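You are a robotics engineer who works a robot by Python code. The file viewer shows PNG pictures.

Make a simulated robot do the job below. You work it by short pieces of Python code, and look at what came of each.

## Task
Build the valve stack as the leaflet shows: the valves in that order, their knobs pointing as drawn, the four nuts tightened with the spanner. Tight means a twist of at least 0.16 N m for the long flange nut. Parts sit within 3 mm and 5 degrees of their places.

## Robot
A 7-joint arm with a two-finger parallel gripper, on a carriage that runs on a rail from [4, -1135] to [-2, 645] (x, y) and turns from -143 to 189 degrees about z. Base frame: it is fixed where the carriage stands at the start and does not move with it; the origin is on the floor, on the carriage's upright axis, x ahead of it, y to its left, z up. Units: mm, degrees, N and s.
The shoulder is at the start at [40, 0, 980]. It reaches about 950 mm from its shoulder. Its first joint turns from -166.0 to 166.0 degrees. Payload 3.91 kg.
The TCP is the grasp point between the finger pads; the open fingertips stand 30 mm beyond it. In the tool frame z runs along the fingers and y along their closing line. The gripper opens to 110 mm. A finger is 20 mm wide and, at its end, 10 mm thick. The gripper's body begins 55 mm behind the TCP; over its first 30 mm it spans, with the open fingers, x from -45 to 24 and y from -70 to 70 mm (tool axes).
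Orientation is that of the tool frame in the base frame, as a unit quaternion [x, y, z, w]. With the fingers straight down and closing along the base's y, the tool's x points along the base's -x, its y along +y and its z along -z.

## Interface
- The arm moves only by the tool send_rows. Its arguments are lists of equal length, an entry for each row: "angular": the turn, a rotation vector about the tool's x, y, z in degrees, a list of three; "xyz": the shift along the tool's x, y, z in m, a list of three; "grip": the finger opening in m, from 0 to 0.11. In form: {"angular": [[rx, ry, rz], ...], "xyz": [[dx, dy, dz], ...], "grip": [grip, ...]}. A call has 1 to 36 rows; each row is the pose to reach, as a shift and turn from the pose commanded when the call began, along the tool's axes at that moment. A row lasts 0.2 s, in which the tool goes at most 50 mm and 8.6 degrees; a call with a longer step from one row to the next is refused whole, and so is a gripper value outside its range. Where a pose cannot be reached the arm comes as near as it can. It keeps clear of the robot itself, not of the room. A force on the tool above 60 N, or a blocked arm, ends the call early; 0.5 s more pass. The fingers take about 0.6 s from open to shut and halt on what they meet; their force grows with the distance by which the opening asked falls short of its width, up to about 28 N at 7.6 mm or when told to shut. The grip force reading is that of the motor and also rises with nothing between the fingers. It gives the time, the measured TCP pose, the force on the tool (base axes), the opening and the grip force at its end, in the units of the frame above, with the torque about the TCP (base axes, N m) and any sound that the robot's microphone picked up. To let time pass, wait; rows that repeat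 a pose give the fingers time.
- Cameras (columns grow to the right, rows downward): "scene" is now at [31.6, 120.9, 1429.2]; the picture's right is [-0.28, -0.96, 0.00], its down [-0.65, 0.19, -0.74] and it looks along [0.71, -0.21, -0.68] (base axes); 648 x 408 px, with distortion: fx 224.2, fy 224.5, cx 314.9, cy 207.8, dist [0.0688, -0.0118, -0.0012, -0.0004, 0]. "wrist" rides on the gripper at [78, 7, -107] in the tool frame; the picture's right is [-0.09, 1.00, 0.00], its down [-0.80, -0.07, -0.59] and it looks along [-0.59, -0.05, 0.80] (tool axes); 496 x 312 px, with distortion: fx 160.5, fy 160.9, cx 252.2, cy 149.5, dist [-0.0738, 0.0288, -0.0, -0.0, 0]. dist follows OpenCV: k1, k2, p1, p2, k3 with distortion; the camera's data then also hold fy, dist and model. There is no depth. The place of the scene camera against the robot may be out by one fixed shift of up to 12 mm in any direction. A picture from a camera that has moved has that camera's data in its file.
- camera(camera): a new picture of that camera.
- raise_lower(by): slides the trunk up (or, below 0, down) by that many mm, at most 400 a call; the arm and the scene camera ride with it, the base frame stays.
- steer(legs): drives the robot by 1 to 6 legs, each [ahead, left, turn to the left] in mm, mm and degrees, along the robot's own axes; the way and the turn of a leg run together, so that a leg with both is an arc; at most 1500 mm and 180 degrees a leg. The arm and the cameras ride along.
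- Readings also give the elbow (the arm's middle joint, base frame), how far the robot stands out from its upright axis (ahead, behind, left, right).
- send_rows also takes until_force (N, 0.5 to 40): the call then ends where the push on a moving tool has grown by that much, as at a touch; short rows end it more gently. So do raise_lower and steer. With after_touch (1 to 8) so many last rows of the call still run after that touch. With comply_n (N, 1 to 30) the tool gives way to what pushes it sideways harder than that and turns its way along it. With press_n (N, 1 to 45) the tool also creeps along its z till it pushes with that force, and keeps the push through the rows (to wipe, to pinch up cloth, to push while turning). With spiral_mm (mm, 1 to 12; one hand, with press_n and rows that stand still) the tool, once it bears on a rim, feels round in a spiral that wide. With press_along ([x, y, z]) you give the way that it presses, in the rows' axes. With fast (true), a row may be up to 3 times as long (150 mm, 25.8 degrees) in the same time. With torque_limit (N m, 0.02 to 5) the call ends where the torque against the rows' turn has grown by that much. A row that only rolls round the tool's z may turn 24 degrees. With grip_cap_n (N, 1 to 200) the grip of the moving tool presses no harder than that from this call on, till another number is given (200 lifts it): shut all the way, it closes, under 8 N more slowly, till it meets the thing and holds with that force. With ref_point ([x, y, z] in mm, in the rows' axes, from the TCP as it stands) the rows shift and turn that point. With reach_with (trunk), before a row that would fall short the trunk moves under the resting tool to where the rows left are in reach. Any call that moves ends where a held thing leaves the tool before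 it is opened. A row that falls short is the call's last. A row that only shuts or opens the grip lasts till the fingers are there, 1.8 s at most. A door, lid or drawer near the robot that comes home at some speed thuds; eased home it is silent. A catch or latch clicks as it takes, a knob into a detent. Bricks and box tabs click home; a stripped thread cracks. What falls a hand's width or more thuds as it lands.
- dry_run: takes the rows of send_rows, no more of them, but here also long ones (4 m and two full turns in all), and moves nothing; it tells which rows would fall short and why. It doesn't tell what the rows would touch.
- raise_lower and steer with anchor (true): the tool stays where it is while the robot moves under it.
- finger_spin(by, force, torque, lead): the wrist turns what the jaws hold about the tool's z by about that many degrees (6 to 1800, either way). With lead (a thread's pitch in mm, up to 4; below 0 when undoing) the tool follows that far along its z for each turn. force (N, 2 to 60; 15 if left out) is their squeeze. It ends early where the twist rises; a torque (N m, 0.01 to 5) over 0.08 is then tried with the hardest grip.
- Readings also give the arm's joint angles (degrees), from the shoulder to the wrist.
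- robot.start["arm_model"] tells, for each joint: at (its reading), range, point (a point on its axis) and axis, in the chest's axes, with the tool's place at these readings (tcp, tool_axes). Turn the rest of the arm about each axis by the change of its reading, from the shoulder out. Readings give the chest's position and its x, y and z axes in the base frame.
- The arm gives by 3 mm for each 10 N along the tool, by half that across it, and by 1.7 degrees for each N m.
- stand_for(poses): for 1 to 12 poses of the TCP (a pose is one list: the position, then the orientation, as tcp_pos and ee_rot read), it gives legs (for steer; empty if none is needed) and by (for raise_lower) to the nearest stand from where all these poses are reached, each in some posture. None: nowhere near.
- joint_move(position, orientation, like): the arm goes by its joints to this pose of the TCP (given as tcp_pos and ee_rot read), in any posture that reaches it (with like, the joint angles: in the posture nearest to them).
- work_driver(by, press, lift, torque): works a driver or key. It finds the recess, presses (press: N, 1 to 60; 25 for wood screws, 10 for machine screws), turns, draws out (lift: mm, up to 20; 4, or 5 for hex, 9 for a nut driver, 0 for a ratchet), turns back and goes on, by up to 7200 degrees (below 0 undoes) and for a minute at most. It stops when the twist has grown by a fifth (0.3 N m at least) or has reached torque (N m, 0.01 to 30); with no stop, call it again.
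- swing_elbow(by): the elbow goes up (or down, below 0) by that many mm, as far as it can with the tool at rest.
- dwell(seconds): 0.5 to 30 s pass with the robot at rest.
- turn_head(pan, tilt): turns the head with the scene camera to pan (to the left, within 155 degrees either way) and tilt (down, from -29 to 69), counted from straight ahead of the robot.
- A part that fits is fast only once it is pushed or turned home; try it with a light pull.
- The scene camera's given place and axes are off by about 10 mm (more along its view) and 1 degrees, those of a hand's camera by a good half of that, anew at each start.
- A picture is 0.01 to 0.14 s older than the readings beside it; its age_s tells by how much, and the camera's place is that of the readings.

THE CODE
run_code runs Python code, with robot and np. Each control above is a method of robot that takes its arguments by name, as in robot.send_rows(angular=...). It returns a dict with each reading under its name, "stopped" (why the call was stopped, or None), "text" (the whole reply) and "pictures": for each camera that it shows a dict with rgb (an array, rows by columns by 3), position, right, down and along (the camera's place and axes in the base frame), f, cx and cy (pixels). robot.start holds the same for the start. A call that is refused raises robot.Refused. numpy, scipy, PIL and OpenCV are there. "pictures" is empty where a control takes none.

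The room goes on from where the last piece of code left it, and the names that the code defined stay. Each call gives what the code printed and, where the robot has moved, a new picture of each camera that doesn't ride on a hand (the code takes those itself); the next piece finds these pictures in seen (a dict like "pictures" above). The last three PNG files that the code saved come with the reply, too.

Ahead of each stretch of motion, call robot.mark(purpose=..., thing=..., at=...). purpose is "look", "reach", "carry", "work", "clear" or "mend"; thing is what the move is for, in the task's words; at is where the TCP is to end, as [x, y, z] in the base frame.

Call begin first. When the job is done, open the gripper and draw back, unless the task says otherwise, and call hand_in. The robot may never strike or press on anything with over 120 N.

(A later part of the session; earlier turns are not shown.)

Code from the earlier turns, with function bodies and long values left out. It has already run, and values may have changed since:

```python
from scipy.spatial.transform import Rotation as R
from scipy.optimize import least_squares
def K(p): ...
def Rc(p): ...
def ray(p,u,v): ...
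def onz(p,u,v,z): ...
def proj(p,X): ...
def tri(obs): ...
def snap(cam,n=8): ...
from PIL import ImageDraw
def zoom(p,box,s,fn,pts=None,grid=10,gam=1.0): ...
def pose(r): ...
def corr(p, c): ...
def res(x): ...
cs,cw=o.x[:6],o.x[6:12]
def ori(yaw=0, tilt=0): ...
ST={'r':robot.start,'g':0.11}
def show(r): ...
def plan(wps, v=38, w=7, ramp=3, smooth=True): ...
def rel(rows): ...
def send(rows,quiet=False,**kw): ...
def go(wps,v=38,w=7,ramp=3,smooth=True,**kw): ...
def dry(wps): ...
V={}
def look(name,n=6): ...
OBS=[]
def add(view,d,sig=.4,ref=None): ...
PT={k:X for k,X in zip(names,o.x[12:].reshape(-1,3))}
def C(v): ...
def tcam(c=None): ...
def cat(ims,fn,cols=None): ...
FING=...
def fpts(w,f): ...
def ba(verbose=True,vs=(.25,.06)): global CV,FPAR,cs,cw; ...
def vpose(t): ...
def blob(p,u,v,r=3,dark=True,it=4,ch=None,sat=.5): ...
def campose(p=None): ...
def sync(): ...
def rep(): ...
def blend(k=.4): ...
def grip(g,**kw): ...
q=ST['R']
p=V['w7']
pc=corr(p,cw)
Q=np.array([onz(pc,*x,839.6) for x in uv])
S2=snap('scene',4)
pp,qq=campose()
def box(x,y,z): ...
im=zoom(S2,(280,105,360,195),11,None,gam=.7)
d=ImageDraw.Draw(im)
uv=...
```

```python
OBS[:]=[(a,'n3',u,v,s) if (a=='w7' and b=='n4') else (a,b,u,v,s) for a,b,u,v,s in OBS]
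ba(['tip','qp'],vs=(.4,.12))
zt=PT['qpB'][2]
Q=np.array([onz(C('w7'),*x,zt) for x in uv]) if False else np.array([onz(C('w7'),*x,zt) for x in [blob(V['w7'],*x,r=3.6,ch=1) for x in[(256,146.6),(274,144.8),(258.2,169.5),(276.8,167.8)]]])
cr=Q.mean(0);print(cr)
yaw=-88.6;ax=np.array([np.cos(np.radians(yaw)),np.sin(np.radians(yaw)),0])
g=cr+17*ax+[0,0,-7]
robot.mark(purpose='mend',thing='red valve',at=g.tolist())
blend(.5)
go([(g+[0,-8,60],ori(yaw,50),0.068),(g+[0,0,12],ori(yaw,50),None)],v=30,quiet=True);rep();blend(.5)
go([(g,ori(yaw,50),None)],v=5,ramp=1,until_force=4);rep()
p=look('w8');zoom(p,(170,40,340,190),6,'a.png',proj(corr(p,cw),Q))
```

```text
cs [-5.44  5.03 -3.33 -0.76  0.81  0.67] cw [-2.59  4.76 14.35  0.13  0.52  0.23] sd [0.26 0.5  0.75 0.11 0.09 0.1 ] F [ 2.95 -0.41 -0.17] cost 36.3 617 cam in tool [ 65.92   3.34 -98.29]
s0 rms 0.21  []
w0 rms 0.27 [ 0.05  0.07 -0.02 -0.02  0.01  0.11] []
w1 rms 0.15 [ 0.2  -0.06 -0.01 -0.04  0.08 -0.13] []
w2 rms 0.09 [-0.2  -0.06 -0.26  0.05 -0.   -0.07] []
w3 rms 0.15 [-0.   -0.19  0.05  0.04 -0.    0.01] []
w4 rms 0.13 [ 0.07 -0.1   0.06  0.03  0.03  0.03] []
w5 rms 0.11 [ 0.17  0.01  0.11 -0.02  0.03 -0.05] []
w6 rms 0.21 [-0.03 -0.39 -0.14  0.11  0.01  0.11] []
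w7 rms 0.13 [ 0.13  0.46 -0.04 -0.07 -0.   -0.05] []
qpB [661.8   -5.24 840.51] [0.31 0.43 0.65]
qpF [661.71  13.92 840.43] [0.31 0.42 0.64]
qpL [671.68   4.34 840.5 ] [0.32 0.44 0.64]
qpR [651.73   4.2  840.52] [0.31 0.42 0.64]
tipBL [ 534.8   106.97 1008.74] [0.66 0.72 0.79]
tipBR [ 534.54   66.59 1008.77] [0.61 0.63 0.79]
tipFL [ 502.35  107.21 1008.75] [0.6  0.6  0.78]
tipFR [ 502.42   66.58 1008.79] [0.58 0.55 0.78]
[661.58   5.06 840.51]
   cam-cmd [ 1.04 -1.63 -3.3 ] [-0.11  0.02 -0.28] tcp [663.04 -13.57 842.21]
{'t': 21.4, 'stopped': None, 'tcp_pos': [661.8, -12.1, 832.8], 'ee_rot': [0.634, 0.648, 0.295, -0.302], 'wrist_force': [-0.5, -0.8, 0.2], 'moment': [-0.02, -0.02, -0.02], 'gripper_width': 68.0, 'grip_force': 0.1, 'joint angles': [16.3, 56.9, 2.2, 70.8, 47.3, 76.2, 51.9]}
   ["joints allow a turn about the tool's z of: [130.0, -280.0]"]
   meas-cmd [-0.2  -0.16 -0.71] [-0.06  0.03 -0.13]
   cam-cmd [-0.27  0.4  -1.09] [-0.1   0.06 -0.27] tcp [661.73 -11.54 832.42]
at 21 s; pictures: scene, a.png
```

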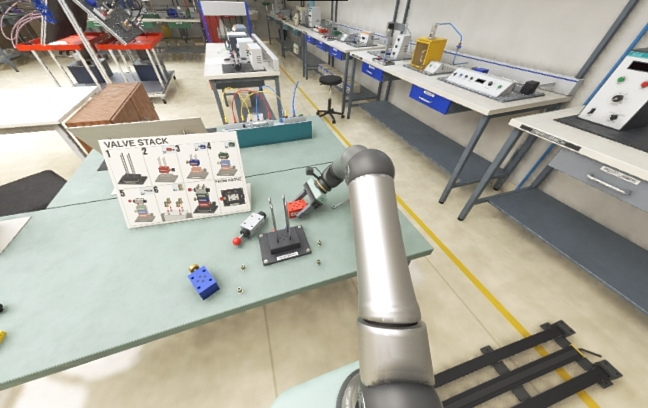

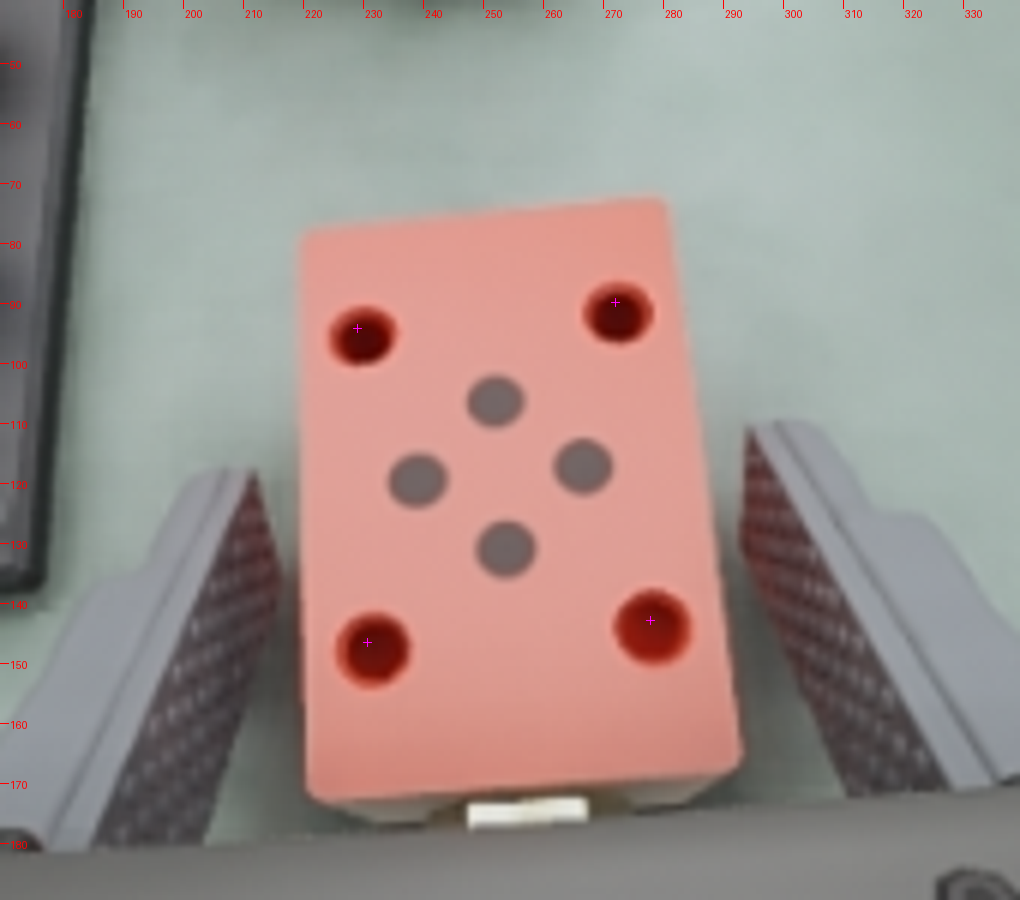

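```python
# valve frame: origin top centre, x toward the top of the wrist picture, y to the picture's left, z up
HX,HY=20.3,16.2
VM=np.array([(9.58,0,0),(0,9.97,0),(0,-9.97,0),(-9.58,0,0),(HX,HY,0),(HX,-HY,0),(-HX,HY,0),(-HX,-HY,0)])
def pnp(pc,uv,M,c0,R0,w=None):
    w=np.ones(len(M)) if w is None else np.array(w)
    f=lambda x:((proj(pc,c0+x[:3]+(R.from_rotvec(np.radians(x[3:]))*R0).apply(M))-uv)*w[:,None]).ravel()
    o=least_squares(f,np.zeros(6));return c0+o.x[:3],R.from_rotvec(np.radians(o.x[3:]))*R0,np.sqrt((o.fun**2).mean())
def valve(v,c0,R0,chp=0,chh=1,rp=6.3,rh=7.6,idx=range(8)):
    pc=corr(V[v],cw);idx=list(idx);M=VM[idx]
    for it in range(2):
        uv0=proj(pc,c0+R0.apply(M))
        uv=np.array([blob(pc,*x,r=rp if i<4 else rh,ch=chp if i<4 else chh,it=6) for i,x in zip(idx,uv0)])
        c0,R0,e=pnp(pc,uv,M,c0,R0)
    pp,qq=campose(V[v])
    print(v,'centre',c0,'euler',R0.as_euler('xyz',degrees=True),'rms %.2f'%e,'in tool',qq.inv().apply(c0-pp),(qq.inv()*R0).as_euler('zyx',degrees=True))
    return c0,R0,uv
c1,R1,_=valve('w8',cr,R.from_euler('z',91.4,degrees=True))
grip(0.0);look('w8g');c1,R1,uv1=valve('w8g',c1,R1)
go([(ST['p']+[0,0,8],None,None)],v=3,ramp=1);rep()
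p=look('w9');c2,R2,uv2=valve('w9',c1+[0,0,6],R1);print(uv2-uv1)
cat([zoom(V['w8g'],(170,40,340,190),5,None),zoom(p,(170,40,340,190),5,None)],'a.png')
```

```text
w8 centre [662.04   4.47 839.2 ] euler [ 0.04 -0.84 91.27] rms 0.07 in tool [15.49  0.62  7.87] [  0.16  49.06 179.96]
{'t': 22.3, 'stopped': None, 'tcp_pos': [662.1, -12.3, 833.0], 'ee_rot': [0.632, 0.65, 0.294, -0.302], 'wrist_force': [-0.9, 0.2, 3.2], 'moment': [-0.05, 0.09, 0.05], 'gripper_width': 47.9, 'grip_force': 28.1, 'joint angles': [16.3, 57.1, 2.2, 70.4, 47.1, 76.6, 51.9]}
   ['mean force: [-0.65, -0.64, 1.9]', "joints allow a turn about the tool's z of: [130.0, -280.0]"]
   meas-cmd [ 0.1  -0.36 -0.51] [-0.13 -0.03  0.2 ]
w8g centre [661.9    4.22 839.49] euler [-0.22 -0.42 91.42] rms 0.09 in tool [15.58  0.22  7.79] [  0.15  49.45 179.63]
{'t': 23.6, 'stopped': None, 'tcp_pos': [662.6, -13.4, 841.9], 'ee_rot': [0.632, 0.65, 0.294, -0.301], 'wrist_force': [-0.8, -0.4, -3.7], 'moment': [-0.05, -0.03, -0.01], 'gripper_width': 47.9, 'grip_force': 28.4, 'joint angles': [16.4, 56.3, 2.1, 70.6, 46.9, 77.0, 52.3]}
   ["joints allow a turn about the tool's z of: [120.0, -280.0]"]
   meas-cmd [ 0.6  -1.46  0.39] [-0.2  -0.1   0.16]
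   cam-cmd [-0.65 -1.31 -0.08] [-0.27  0.04 -0.02] tcp [661.35 -13.25 841.43]
w9 centre [661.19   2.73 848.36] euler [-0.2  -0.16 91.27] rms 0.09 in tool [15.62  0.21  7.72] [  0.17  49.57 179.63]
[[-0.01 -0.01]
 [-0.02  0.  ]
 [ 0.   -0.01]
 [ 0.   -0.01]
 [-0.02  0.02]
 [-0.03  0.  ]
 [-0.05  0.  ]
 [ 0.01 -0.01]]
at 24 s; pictures: scene, a.png
```

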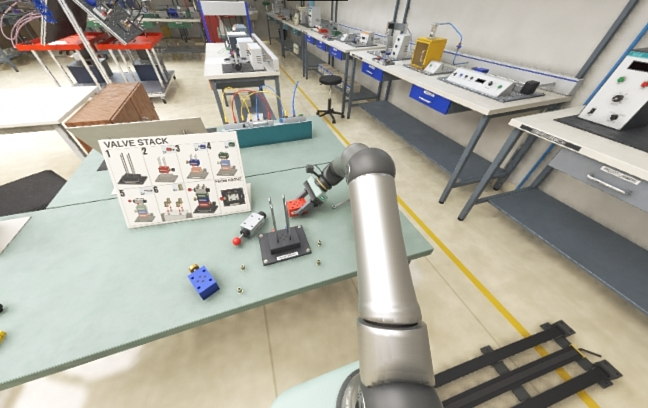

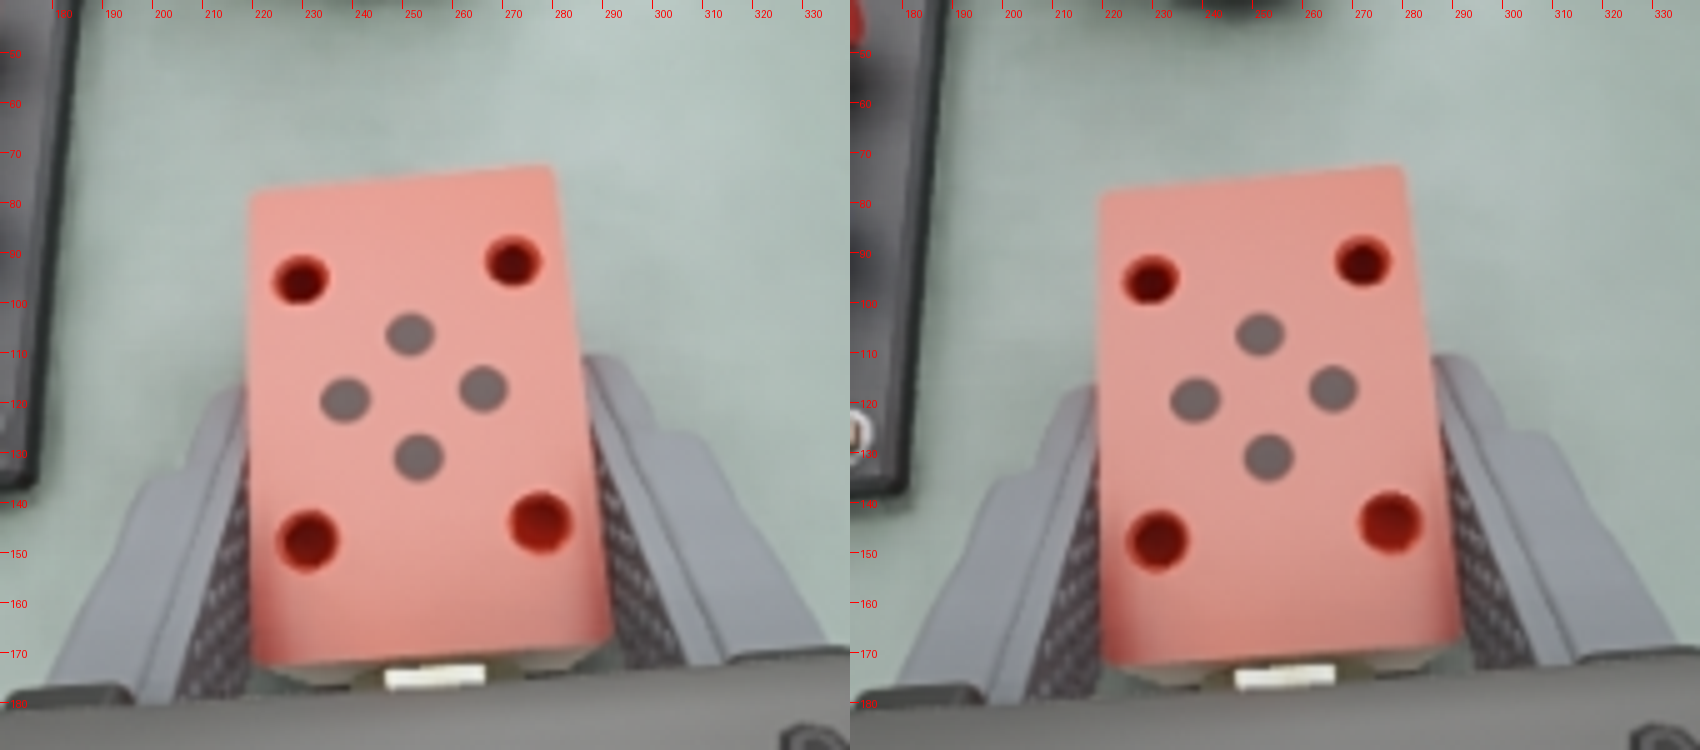

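```python
pp,qq=campose(V['w8g'])
HV=dict(c=qq.inv().apply(c1-pp),R=qq.inv()*R.from_euler('z',R1.as_euler('xyz',degrees=True)[2],degrees=True))
def tool_for(cv,yaw):
    q=R.from_euler('z',yaw,degrees=True)*HV['R'].inv();return np.array(cv)-q.apply(HV['c']),q
robot.mark(purpose='carry',thing='red valve',at=tool_for((518.5,86.8,880),89.83)[0].tolist())
blend(.5)
go([(*tool_for((661,3,900),91),None),(*tool_for((645,15,1020),90.2),None),(*tool_for((590,52,1068),89.83),None)],v=20,ramp=5);rep()
p=look('w10');pc=corr(p,cw)
pp,qq=campose();c2,R2,uv2=valve('w10',pp+qq.apply(HV['c']),qq*HV['R']);print(np.abs(uv2-uv1).max())
zoom(p,(130,20,330,180),7,'a.png',proj(pc,[PT[k+j] for k in('tip','foot') for j in('FL','FR','BL','BR')]))
```

```text
{'t': 27.4, 'stopped': None, 'tcp_pos': [592.0, 35.8, 1060.7], 'ee_rot': [0.64, 0.642, 0.299, -0.298], 'wrist_force': [-0.4, 0.4, -4.0], 'moment': [-0.06, -0.01, 0.01], 'gripper_width': 47.9, 'grip_force': 28.0, 'joint angles': [14.7, 28.8, 3.1, 83.7, 47.6, 83.8, 65.7]}
   ["joints allow a turn about the tool's z of: [110.0, -310.0]"]
   meas-cmd [ 2.23 -0.2  -0.41] [ 0.08 -0.16  0.15]
   cam-cmd [ 0.86  0.14 -0.45] [ 0.14 -0.1  -0.03] tcp [ 590.63   36.14 1060.66]
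w10 centre [ 590.86   52.13 1067.62] euler [-0.28 -0.41 89.85] rms 0.09 in tool [15.6   0.22  7.78] [  0.16  49.59 179.7 ]
0.060000000000002274
at 27 s; pictures: scene, a.png
```

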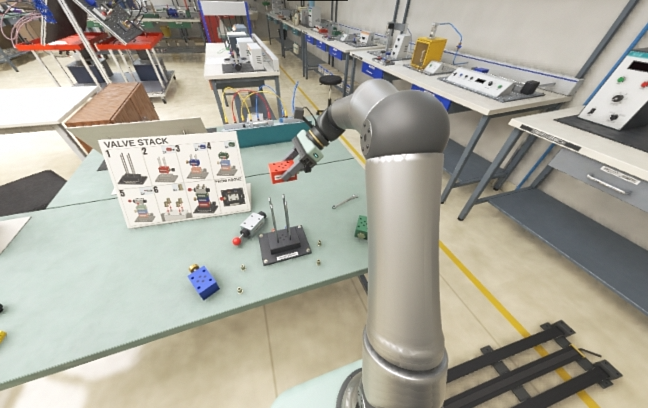

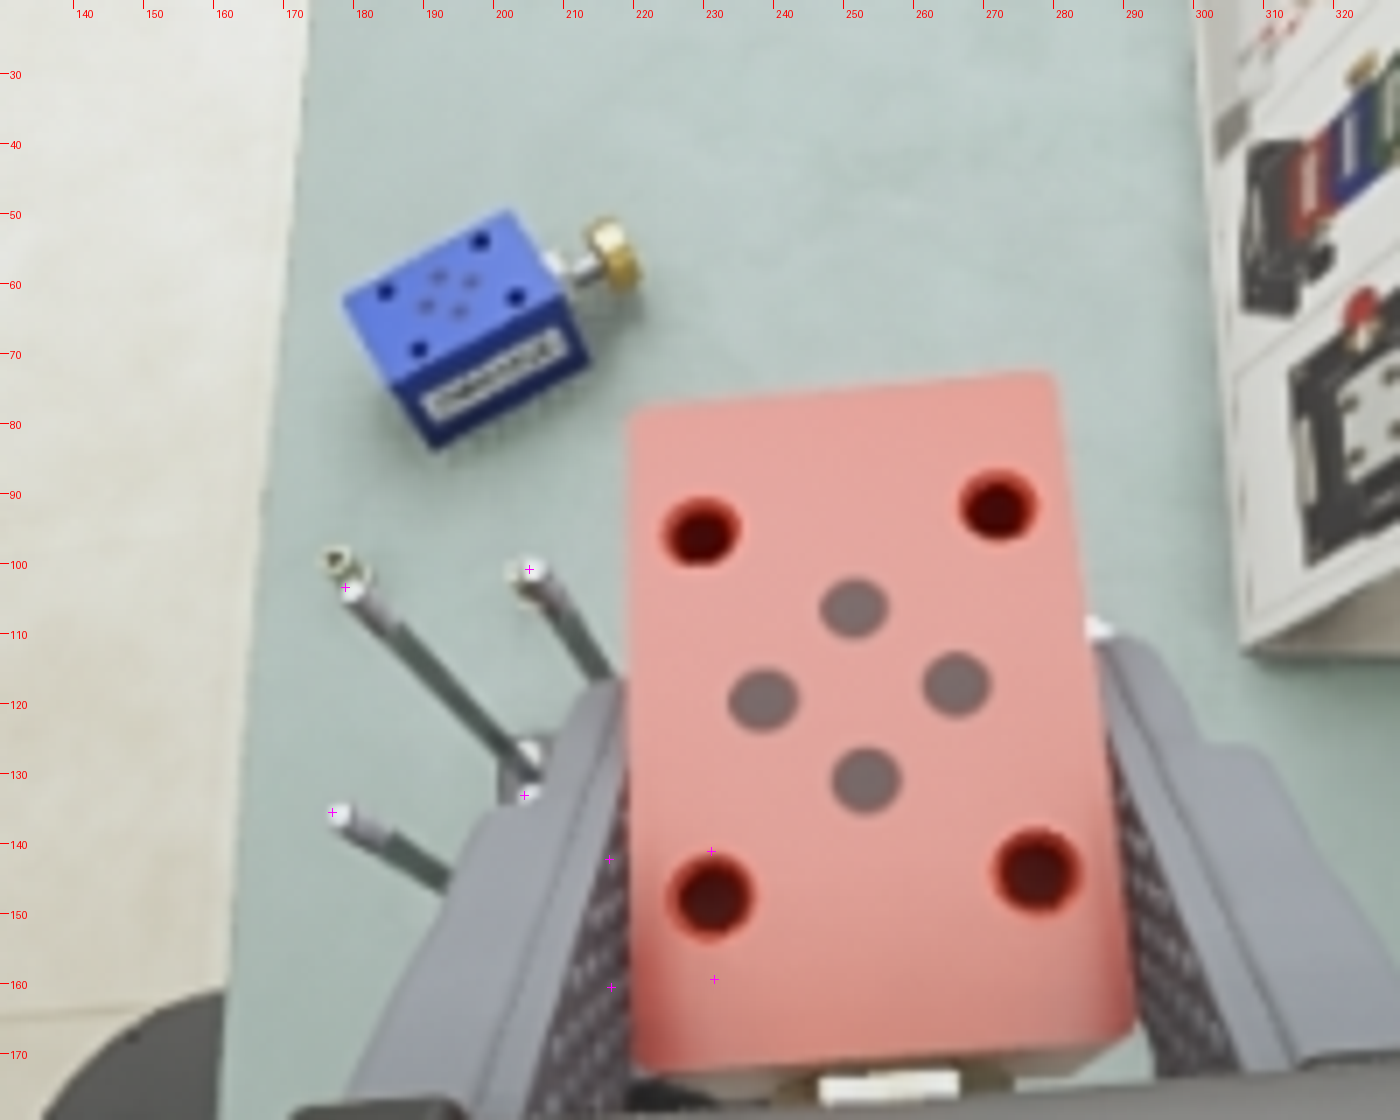

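```python
add('w10',{'tipFL':(179.9,103.9),'tipBL':(205.4,100.9),'tipFR':(178.0,135.9)},.25)
add('w10',{'bFL':(184.6,61.2),'bFR':(189.3,69.3),'bBR':(203.3,61.9),'bBL':(198.2,53.8)},.25,dict(r=2.0))
add('w10',{'n1':(177.4,99.4)},.5)
ba(['foot','tip'],vs=(.4,.12))
T=np.array([PT['tip'+j] for j in('FL','FR','BL','BR')]);print(T.mean(0))
pc=corr(V['w10'],cw)
Tv=np.array([onz(pc,*x,T[0,2]) for x in[(179.9,103.9),(178.0,135.9),(205.4,100.9)]]);print(Tv,(Tv-[(-HY,HX,0),(-HY,-HX,0),(HY,HX,0)]).mean(0))
```

```text
cs [-5.74  5.26 -3.03 -0.75  0.82  0.67] cw [-2.6   4.74 14.64  0.14  0.52  0.26] sd [0.25 0.47 0.67 0.1  0.08 0.09] F [ 2.8  -0.39 -0.19] cost 38.9 639 cam in tool [ 65.76   3.32 -98.04]
s0 rms 0.21  []
w0 rms 0.29 [ 0.08  0.07  0.01 -0.03  0.01  0.11] []
w1 rms 0.15 [ 0.19 -0.01  0.04 -0.05  0.08 -0.14] []
w10 rms 0.09 [-0.29 -0.04 -0.16  0.01 -0.06  0.04] []
w2 rms 0.09 [-0.22 -0.04 -0.27  0.04 -0.01 -0.08] []
w3 rms 0.15 [-0.02 -0.16  0.04  0.04 -0.    0.01] []
w4 rms 0.14 [ 0.08 -0.12  0.07  0.03  0.04  0.03] []
w5 rms 0.11 [ 0.21 -0.02  0.11 -0.01  0.03 -0.05] []
w6 rms 0.22 [-0.02 -0.35 -0.11  0.11  0.03  0.12] []
w7 rms 0.14 [ 0.23  0.51  0.08 -0.07  0.01 -0.06] []
footBL [534.77 107.3  840.49] [0.53 0.61 0.82]
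footBR [534.74  66.58 840.51] [0.58 0.63 0.81]
footFL [502.75 107.1  840.55] [0.53 0.57 0.81]
footFR [502.84  66.47 840.53] [0.52 0.52 0.81]
tipBL [ 534.71  107.3  1008.38] [0.48 0.57 0.7 ]
tipBR [ 534.73   66.6  1008.42] [0.58 0.63 0.7 ]
tipFL [ 502.8   107.12 1008.39] [0.49 0.53 0.69]
tipFR [ 502.85   66.51 1008.43] [0.48 0.48 0.69]
[ 518.77   86.88 1008.4 ]
[[ 503.61  106.72 1008.39]
 [ 503.61   66.24 1008.39]
 [ 535.12  107.17 1008.39]] [ 519.51   86.61 1008.39]
at 27 s; pictures: none, as the robot has not moved
```

```python
RC=np.array([519.1,86.7]);RY=90.15
blend(.5)
go([(*tool_for((535,81,1064),RY),None),(*tool_for((*RC,1057),RY),None)],v=16,ramp=3);rep()
def held():
    pp,qq=campose();c=pp+qq.apply(HV['c']);e=(qq*HV['R']);b=c+e.apply([0,0,-40]);print('   held top',c,'bottom',b,'euler',e.as_euler('xyz',degrees=True));return c,e,b
held()
p=look('w11');zoom(p,(190,50,320,180),7,'a.png',proj(corr(p,cw),T),gam=.7)
S3=snap('scene',4);zoom(S3,(240,140,330,260),8,'b.png')
```

```text
{'t': 29.3, 'stopped': None, 'tcp_pos': [516.6, 68.5, 1050.5], 'ee_rot': [0.639, 0.642, 0.298, -0.302], 'wrist_force': [-0.3, 0.9, -4.6], 'moment': [-0.03, -0.01, 0.03], 'gripper_width': 47.9, 'grip_force': 28.6, 'joint angles': [13.8, 18.6, 4.1, 101.5, 49.2, 78.0, 61.1]}
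   ["joints allow a turn about the tool's z of: [110.0, -240.0]"]
   meas-cmd [-2.36 -2.2   0.39] [0.33 0.17 0.08]
   cam-cmd [-1.05 -1.37 -0.92] [0.29 0.25 0.08] tcp [ 517.9    69.33 1049.19]
   held top [ 518.06   85.3  1056.16] bottom [ 517.89   85.5  1016.16] euler [ 0.25 -0.29 90.22]
at 29 s; pictures: scene, a.png, b.png
```

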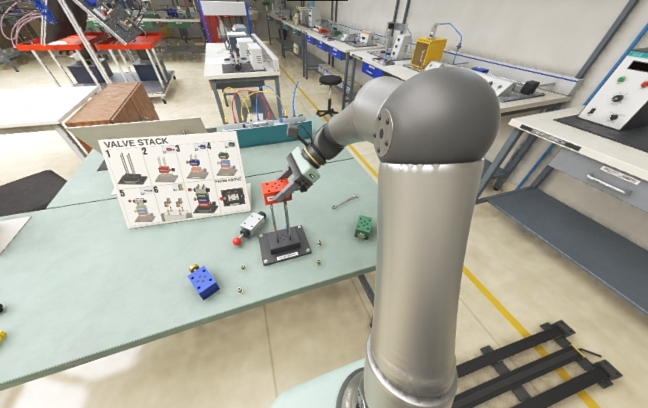

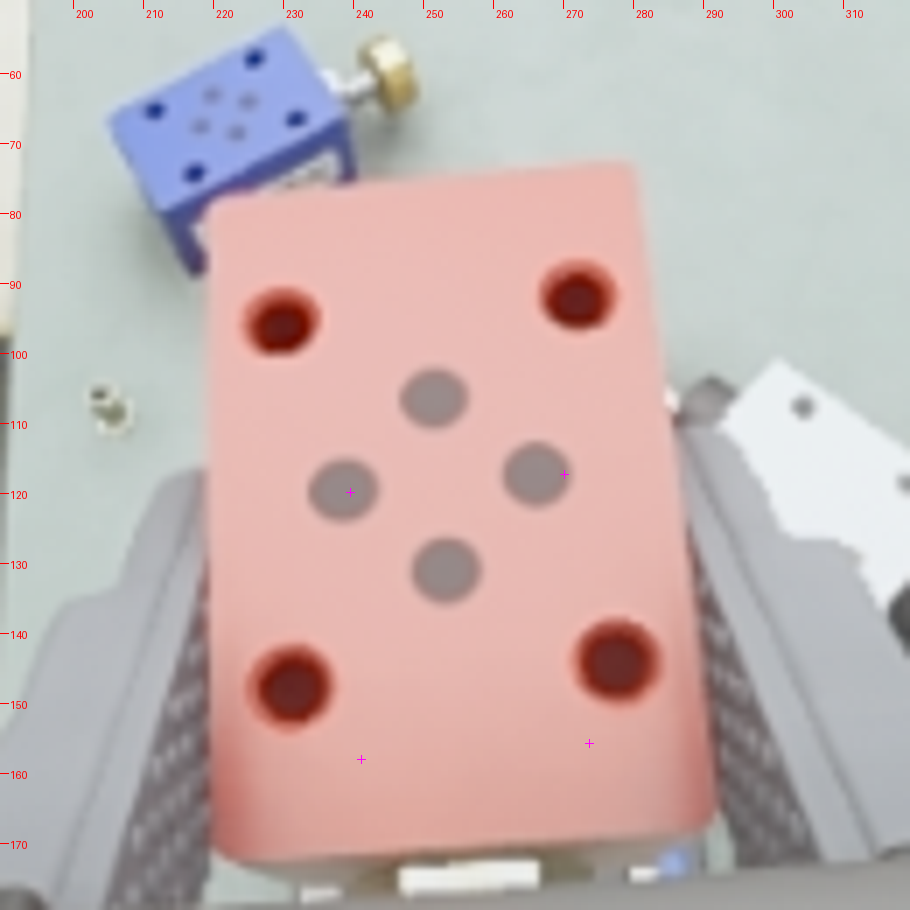

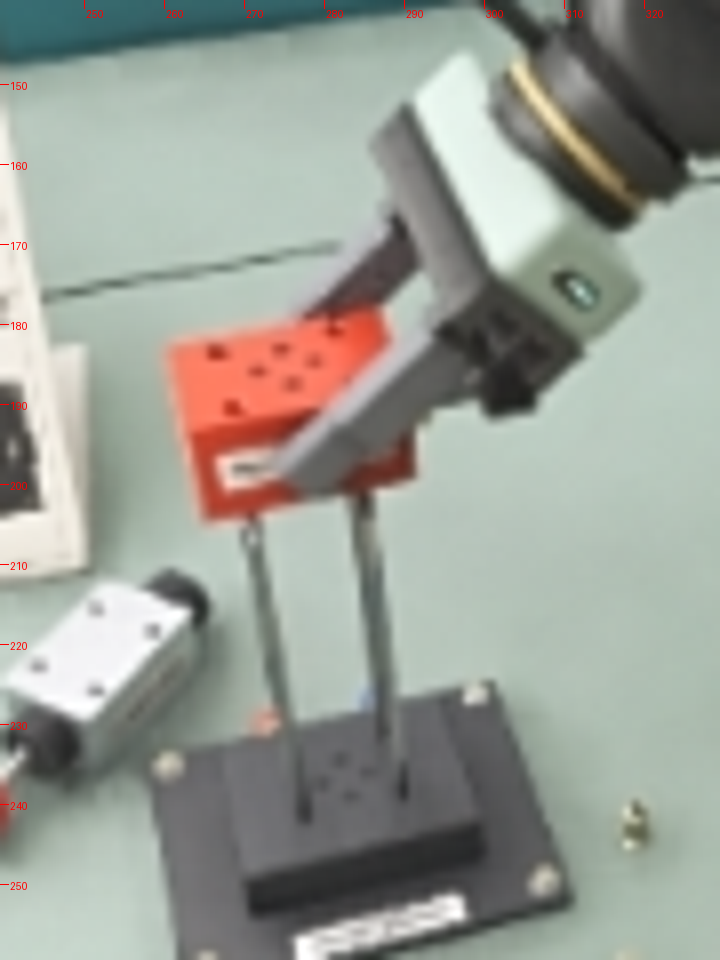

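```python
def shift(d,rot=None): 
    return (ST['p']+np.array(d,float),ST['R'] if rot is None else R.from_rotvec(np.radians(rot))*ST['R'],None)
c,e,b=held();dx=RC-b[:2]
go([shift([*dx,-4],[-.2,-.2,0]),shift([*dx,-28],[-.2,-.2,0])],v=3.5,ramp=1,smooth=False,until_force=5);rep();held();
```

```text
held top [ 518.06   85.3  1056.16] bottom [ 517.89   85.5  1016.16] euler [ 0.25 -0.29 90.22]
{'t': 31.5, 'stopped': None, 'tcp_pos': [520.3, 70.4, 1021.9], 'ee_rot': [0.639, 0.643, 0.299, -0.298], 'wrist_force': [-0.1, -1.1, -4.6], 'moment': [-0.03, 0.01, 0.02], 'gripper_width': 47.9, 'grip_force': 28.1, 'joint angles': [13.6, 20.3, 4.2, 103.5, 49.8, 74.9, 58.0]}
   ["joints allow a turn about the tool's z of: [120.0, -320.0]"]
   meas-cmd [ 0.13 -1.5  -0.21] [ 0.28 -0.03 -0.02]
   cam-cmd [ 0.04 -0.8  -0.95] [ 0.21 -0.13  0.04] tcp [ 520.21   71.1  1021.16]
   held top [ 520.31   87.09 1028.05] bottom [520.53  87.1  988.05] euler [-0.33 -0.01 90.19]
at 32 s; pictures: scene
```

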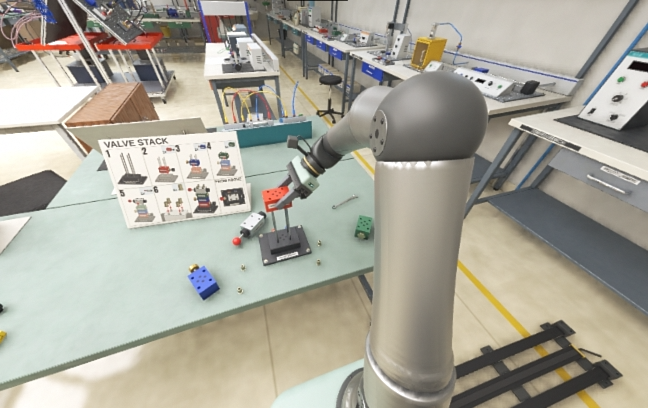

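```python
go([shift([-.7,0,-26])],v=5,ramp=1,until_force=6);rep();held()
p=look('w12');zoom(p,(190,50,320,180),7,'a.png',proj(corr(p,cw),T),gam=.8)
pp,qq=campose();c2,R2,uv2=valve('w12',pp+qq.apply(HV['c']),qq*HV['R'],idx=range(4));print(uv2-uv1[:4])
```

```text
{'t': 33.1, 'stopped': None, 'tcp_pos': [520.0, 70.4, 996.5], 'ee_rot': [0.638, 0.644, 0.299, -0.298], 'wrist_force': [0.5, -1.2, -4.8], 'moment': [-0.07, 0.0, -0.02], 'gripper_width': 47.9, 'grip_force': 28.4, 'joint angles': [13.7, 22.3, 4.3, 105.1, 50.4, 72.6, 55.2]}
   ["joints allow a turn about the tool's z of: [120.0, -320.0]"]
   meas-cmd [ 0.53 -1.5   0.39] [ 0.28 -0.1   0.13]
   cam-cmd [ 0.79 -1.08 -0.8 ] [0.26 0.02 0.08] tcp [520.26  70.82 995.31]
   held top [ 520.36   86.81 1002.22] bottom [520.48  86.85 962.22] euler [-0.18 -0.06 90.23]
w12 centre [ 520.3    86.98 1001.99] euler [ 0.04 -0.29 90.39] rms 0.02 in tool [15.52  0.17  8.06] [  -0.2    49.63 -179.7 ]
[[-0.04 -0.02]
 [-0.04 -0.01]
 [-0.04 -0.05]
 [-0.03 -0.04]]
at 33 s; pictures: scene, a.png
```

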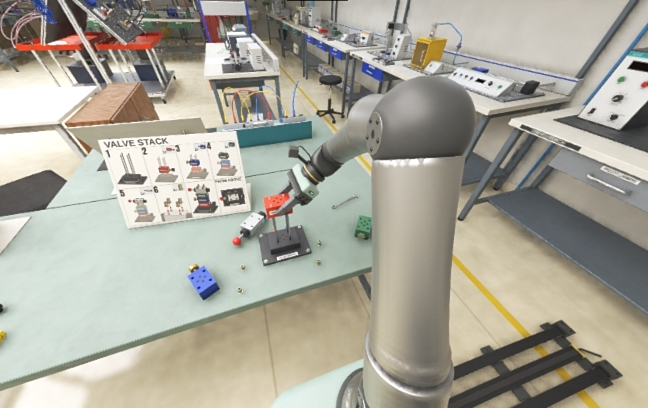

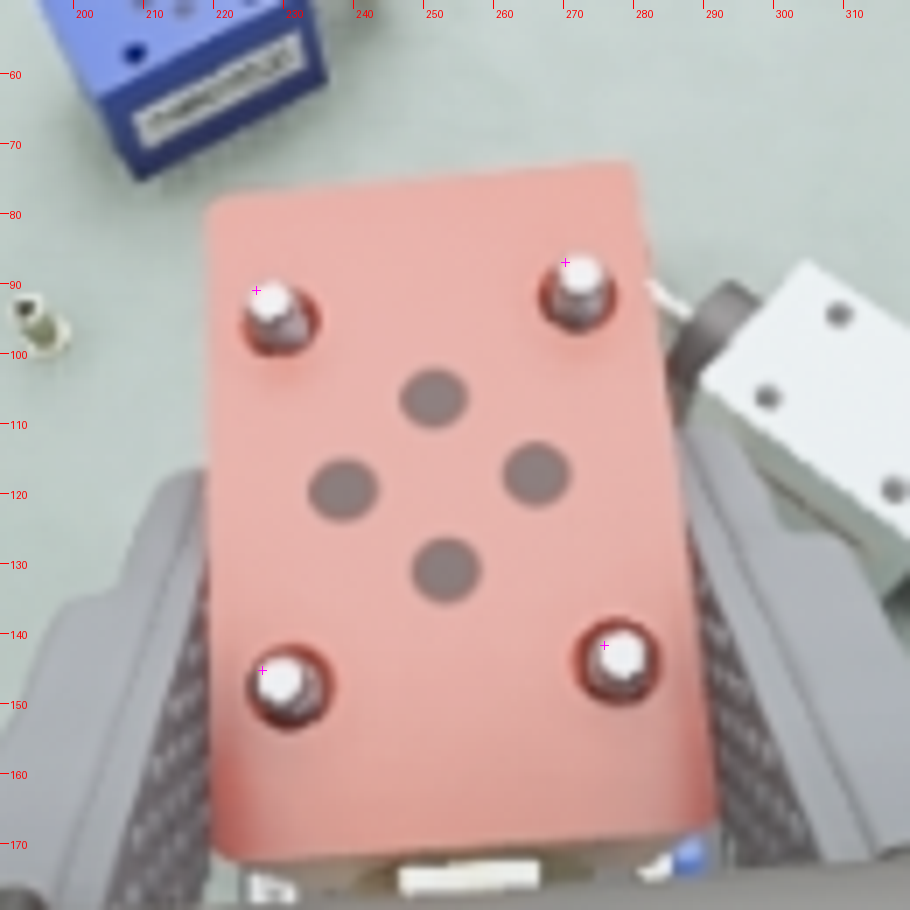

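```python
add('w12',{'tipFL':(228.1,92.4),'tipBL':(272.5,88.4),'tipFR':(229.5,146.8),'tipBR':(278.3,142.9)},.2,dict(r=4,dark=False))
go([shift([0,0,-126])],v=6,ramp=1,until_force=7);rep();held()
p=look('w13');zoom(p,(130,0,380,190),5,'a.png',gam=.8)
```

```text
{'t': 35.4, 'stopped': "stopped in row 8: the force on the tool changed by as much as was asked; the commanded pose now lies on the row's line, as far along as the tool got", 'tcp_pos': [519.7, 70.4, 961.7], 'ee_rot': [0.639, 0.643, 0.299, -0.298], 'wrist_force': [0.3, -0.2, -5.9], 'moment': [-0.04, 0.0, -0.01], 'gripper_width': 47.9, 'grip_force': 28.4, 'joint angles': [13.8, 25.2, 4.5, 107.1, 51.4, 69.4, 51.3]}
   ["joints allow a turn about the tool's z of: [120.0, -320.0]", "stopped in row 8: the force on the tool changed by as much as was asked; the commanded pose now lies on the row's line, as far along as the tool got"]
   meas-cmd [0. 0. 0.] [0. 0. 0.]
   cam-cmd [-0.2   0.29 -0.9 ] [-0.03  0.04  0.08] tcp [519.5   70.69 960.8 ]
   held top [519.6   86.68 967.7 ] bottom [519.73  86.72 927.71] euler [-0.19 -0.05 90.21]
at 35 s; pictures: scene, a.png
```

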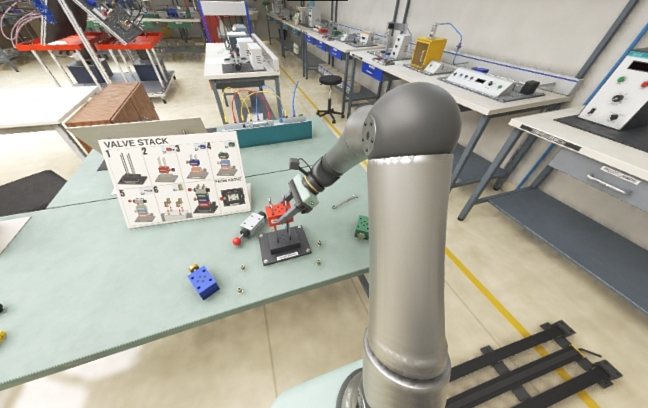

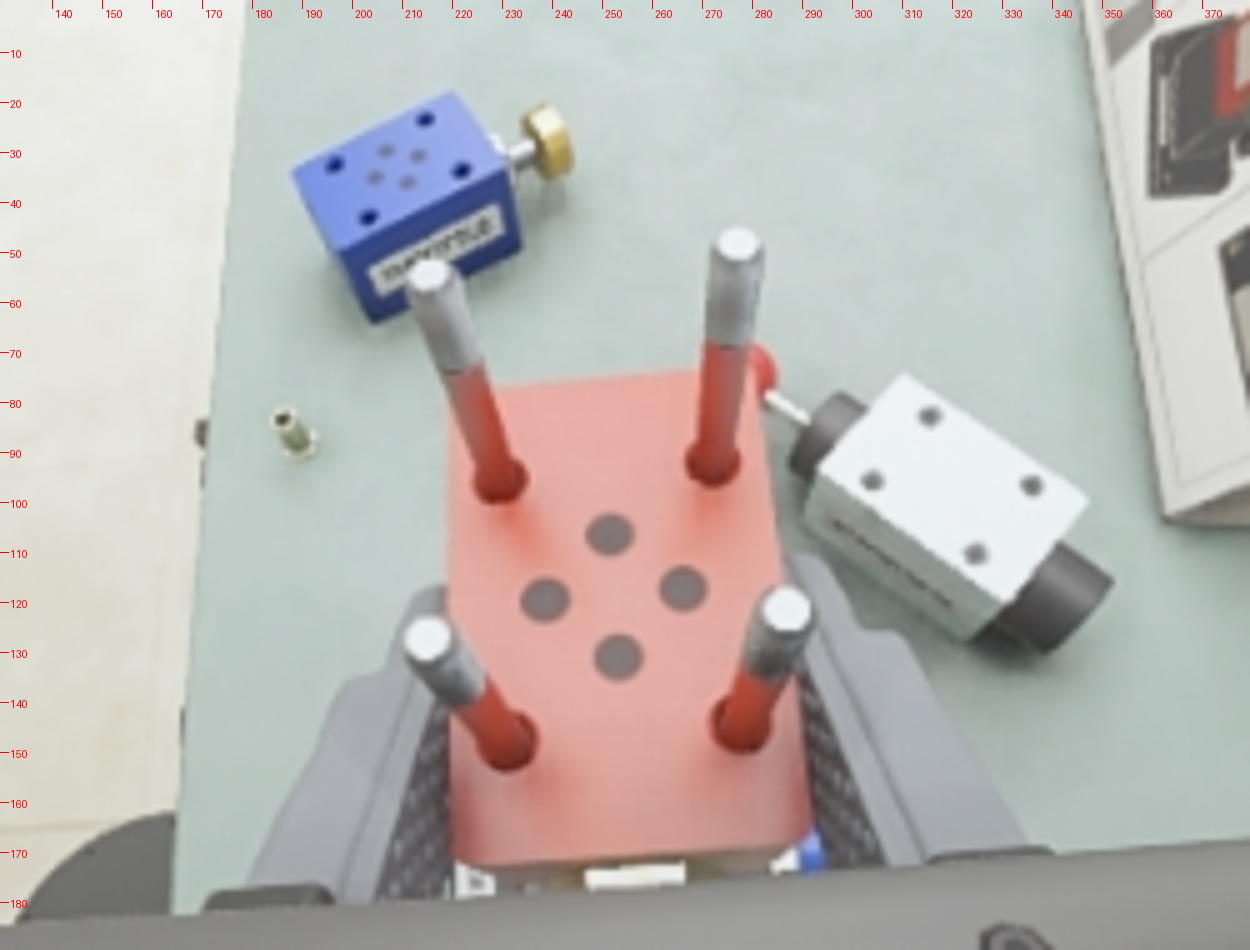

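```python
add('w13',{'tipFL':(215.6,54.3),'tipBL':(277,48.2),'tipFR':(215,127),'tipBR':(286.6,121.1)},.3,dict(r=5.3,dark=False))
blend(.5)
go([shift([0,0,-91])],v=6,ramp=1,until_force=13);rep();held()
p=look('w14');zoom(p,(0,0,496,200),3,'a.png',gam=.8)
S4=snap('scene',4);zoom(S4,(250,170,340,270),10,'b.png')
```

```text
{'t': 39.6, 'stopped': None, 'tcp_pos': [519.3, 70.0, 874.2], 'ee_rot': [0.64, 0.643, 0.298, -0.298], 'wrist_force': [4.2, -1.2, 5.9], 'moment': [-0.11, 0.13, -0.07], 'gripper_width': 47.9, 'grip_force': 28.6, 'joint angles': [14.3, 34.2, 5.2, 109.7, 54.5, 62.1, 41.8]}
   ["joints allow a turn about the tool's z of: [140.0, -310.0]"]
   meas-cmd [-0.3  -0.55  3.95] [-0.09  0.09 -0.08]
   cam-cmd [-0.18 -0.77  2.79] [ 0.02  0.2  -0.01] tcp [519.41  69.78 873.04]
   held top [519.56  85.77 879.96] bottom [519.56  85.83 839.96] euler [-0.01 -0.09 90.16]
at 40 s; pictures: scene, a.png, b.png
```

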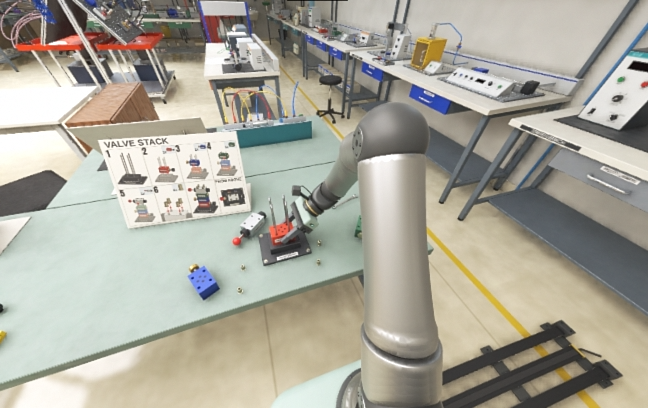

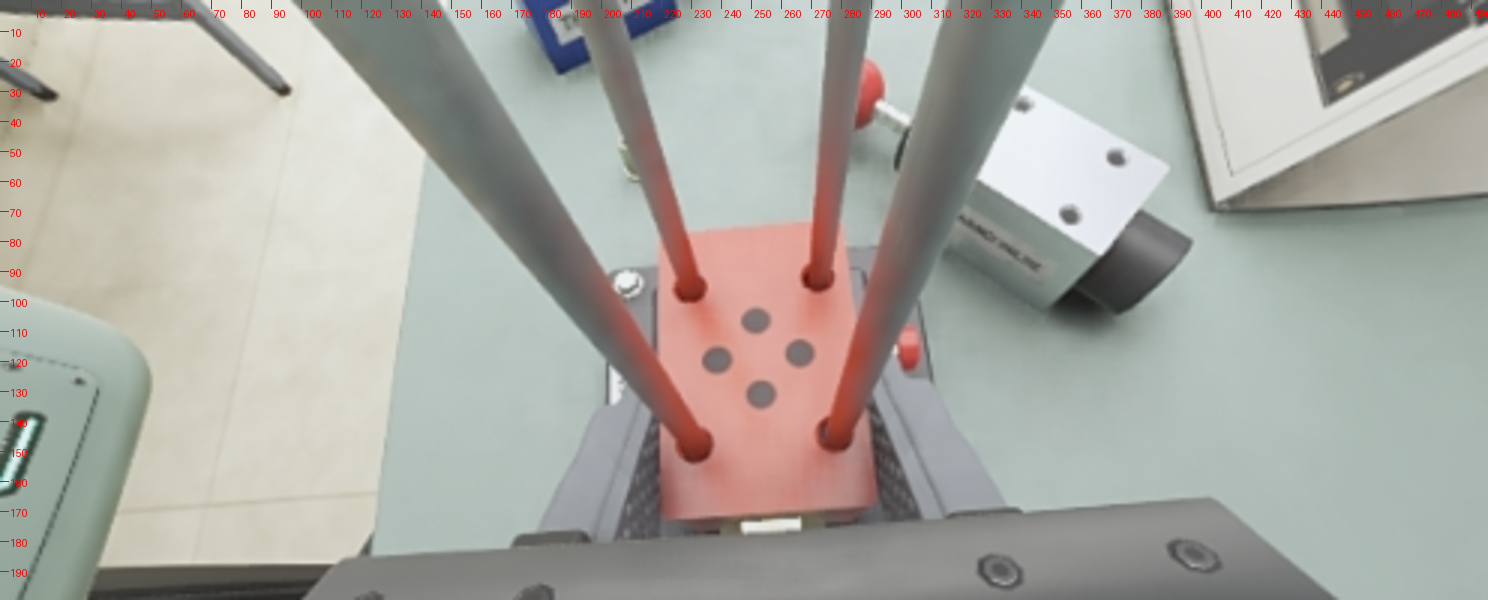

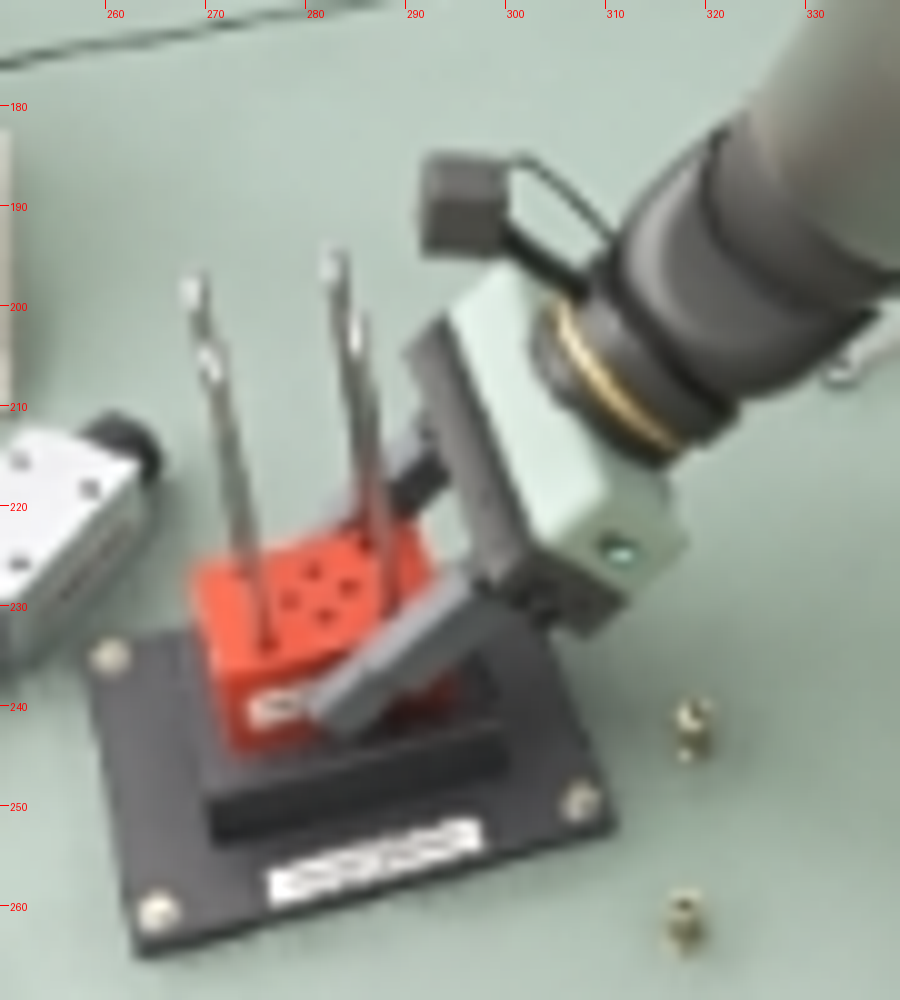

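```python
add('w13',{'bFL':(196.5,32.3),'bFR':(203.4,42.8),'bBR':(221.8,33.5),'bBL':(214.6,23.2)},.25,dict(r=2.6))
add('w13',{'wh1':(304,95.7),'wh2':(324.7,110.2),'wh3':(335.9,96.5),'wh4':(315.5,82.5)},.25,dict(r=3.2))
add('w13',{'n1':(186,83.3)},.4)
ba(['b','tip','wh'],vs=(.6,.12))
def boxpts(x,y,z,s=8):
    g=[np.linspace(a,b,max(2,int(abs(b-a)/s)+1)) for a,b in(x,y,z)];return np.array(np.meshgrid(*g)).reshape(3,-1).T
def handpts(g):
    h=g*500
    P=[boxpts((-10,10),(s*h,s*(h+10)),(30,5),5) for s in(-1,1)]+[boxpts((-10,10),(s*h,s*(h+15)),(5,-55),6) for s in(-1,1)]
    P+=[boxpts((-24,24),(-70,70),(-55,-105)),boxpts((-45,-24),(-30,30),(-57,-85)),boxpts((64,96),(-9,23),(-100,-135)),boxpts((30,70),(0,14),(-115,-130))]
    P+=[np.array([(45*np.cos(a),45*np.sin(a),z) for a in np.linspace(0,6.28,16) for z in np.arange(-110,-250,-15)])]
    return np.vstack(P)
OB={'rods':((500,537.5),(64,110),(840,1009)),'stack':((494,544),(0,124),(840,880)),'base':((455,585),(8,168),(790,842)),'table':((330,1500),(-400,1200),(700,800)),'leaf':((715,900),(170,600),(800,1010)),'white':((550,690),(110,255),(800,842)),'green':((430,530),(-245,-150),(800,841))}
def clear(rows,skip=()):
    out={}
    prev=(ST['p'],ST['R'],ST['g'])
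    for i,(p,q,g) in enumerate(rows):
        X=p+q.apply(handpts(g))
        for k,b in OB.items():
            if k in skip:continue
            b=np.array(b,float);d=np.linalg.norm(np.maximum(0,np.maximum(b[:,0]-X,X-b[:,1])),axis=1).min()
            if d<out.get(k,(1e9,))[0]:out[k]=(round(float(d)),i)
    print(len(rows),'rows',{k:v for k,v in out.items() if v[0]<60})
def drows(rows):
    for i in range(0,len(rows),36): print(robot.dry_run(**rel(rows[i:i+36]))['text'])
cb,ab,_,_=vpose('b');print(vpose('b'))
ub=np.array([np.cos(np.radians(ab)),np.sin(np.radians(ab)),0]);gb=cb+14*ub+[0,0,-7]
blend(.8);ST['g']=.07
zt_=ori(ab,42).apply([0,0,1])
rows=plan([((519,20,925),ori(-90,48),.07),((505,10,1030),ori(-65,32),.07),((480,130,1085),ori(-25,22),.07),((480,300,1000),ori(12,34),.07),(gb-zt_*45+[0,0,40],ori(ab,42),.07)],v=40,w=7.5)
ST['g']=0.0
clear(rows[2:]);drows(rows);dry([(gb,ori(ab,42),None),((519,100,1050),ori(90,42),None),((519,100,913),ori(90,42),None)])
```

```text
cs [-6.01  4.72 -1.75 -0.8   0.85  0.66] cw [-2.65  4.55 15.41  0.15  0.53  0.24] sd [0.23 0.46 0.65 0.1  0.07 0.09] F [ 2.46 -0.19 -0.23] cost 41.8 685 cam in tool [ 65.47   3.24 -97.31]
s0 rms 0.21  []
w0 rms 0.3 [ 0.24  0.21  0.12 -0.03 -0.02  0.13] []
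w1 rms 0.16 [ 0.31  0.1   0.2  -0.05  0.04 -0.12] []
w10 rms 0.11 [-0.05  0.36 -0.11  0.01 -0.02  0.02] []
w12 rms 0.06 [-0.82 -0.26 -0.18  0.01 -0.04 -0.02] []
w13 rms 0.06 [-0.42 -0.37 -0.16  0.02  0.06 -0.04] []
w2 rms 0.11 [-0.38 -0.1  -0.34  0.02 -0.01 -0.08] []
w3 rms 0.16 [-0.16 -0.12  0.02  0.02 -0.01  0.01] []
w4 rms 0.14 [ 0.16 -0.28  0.12  0.03  0.03  0.03] []
w5 rms 0.12 [ 0.32 -0.15  0.15 -0.    0.01 -0.06] []
w6 rms 0.19 [ 0.1  -0.37 -0.17  0.07  0.03  0.09] []
w7 rms 0.15 [ 0.55  0.98  0.16 -0.08 -0.01 -0.02] []
bBL [452.44 356.9  838.9 ] [0.69 1.18 1.04]
bBR [466.98 328.31 838.89] [0.66 1.1  1.04]
bFL [416.58 338.48 838.88] [0.75 1.16 1.04]
bFR [431.15 309.79 838.9 ] [0.7  1.08 1.04]
ball [565.86 237.82 820.79] [1.07 1.7  2.04]
blkFL [483.24 133.75 840.05] [1.06 1.17 0.86]
blkFR [483.02  37.47 840.04] [1.08 1.12 0.86]
tipBL [ 535.24  107.01 1007.79] [0.37 0.55 0.7 ]
tipBR [ 535.36   66.44 1007.83] [0.36 0.47 0.71]
tipFL [ 503.23  106.8  1007.71] [0.4  0.55 0.7 ]
tipFR [ 503.48   66.29 1007.81] [0.39 0.47 0.7 ]
wh1 [602.17 180.05 839.04] [0.51 0.8  1.02]
wh2 [631.31 151.56 839.01] [0.47 0.69 1.02]
wh3 [653.85 174.55 839.02] [0.53 0.76 1.02]
wh4 [624.95 202.94 839.03] [0.51 0.85 1.01]
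(array([441.79, 333.37, 838.89]), np.float64(27.138656948824543), np.float64(40.321663535780836), np.float64(32.1246670680398))
20 rows {'rods': (13, 4), 'stack': (17, 0), 'base': (52, 0)}
every row is in reach
every row is in reach
at 40 s; pictures: scene
```

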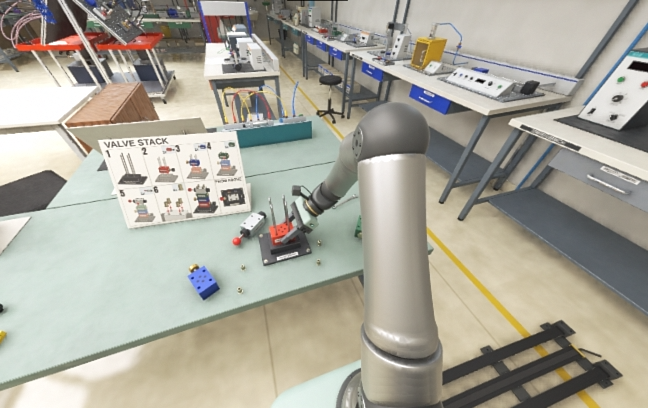

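```python
robot.mark(purpose='clear',thing='red valve',at=[519,15,928])
grip(0.07,quiet=True);blend(.5)
rows=plan([((519,15,928),ori(-90,48),.07),((505,-2,1040),ori(-65,32),.07),((480,130,1090),ori(-25,22),.07),((480,300,1000),ori(12,34),.07),(gb-zt_*30+[0,0,45],ori(ab,42),.07)],v=40,w=7.5)
clear(rows)
robot.mark(purpose='reach',thing='blue valve',at=gb.tolist())
send(rows);rep()
p=look('w15');zoom(p,(0,0,496,200),3,'b.png',grid=20)
zoom(p,(170,0,340,190),5,'a.png',proj(corr(p,cw),[PT['b'+k] for k in('BL','BR','FL','FR')]))
```

```text
22 rows {'rods': (16, 1), 'stack': (9, 0), 'base': (10, 0), 'table': (52, 0), 'white': (31, 0)}
{'t': 45.9, 'stopped': None, 'tcp_pos': [474.4, 350.1, 897.8], 'ee_rot': [-0.218, 0.908, -0.085, -0.347], 'wrist_force': [-0.7, -1.0, -0.6], 'moment': [0.0, -0.03, 0.0], 'gripper_width': 70.1, 'grip_force': 0.1, 'joint angles': [-27.8, 59.8, 20.6, 53.1, -6.3, 109.9, 18.3]}
   ["joints allow a turn about the tool's z of: [180.0, -200.0]"]
   meas-cmd [ 2.29  1.19 -1.39] [-0.1  -0.19 -0.07]
   cam-cmd [ 2.19  2.51 -2.39] [-0.15 -0.16 -0.11] tcp [474.3  351.42 896.8 ]
at 46 s; pictures: scene, b.png, a.png
```

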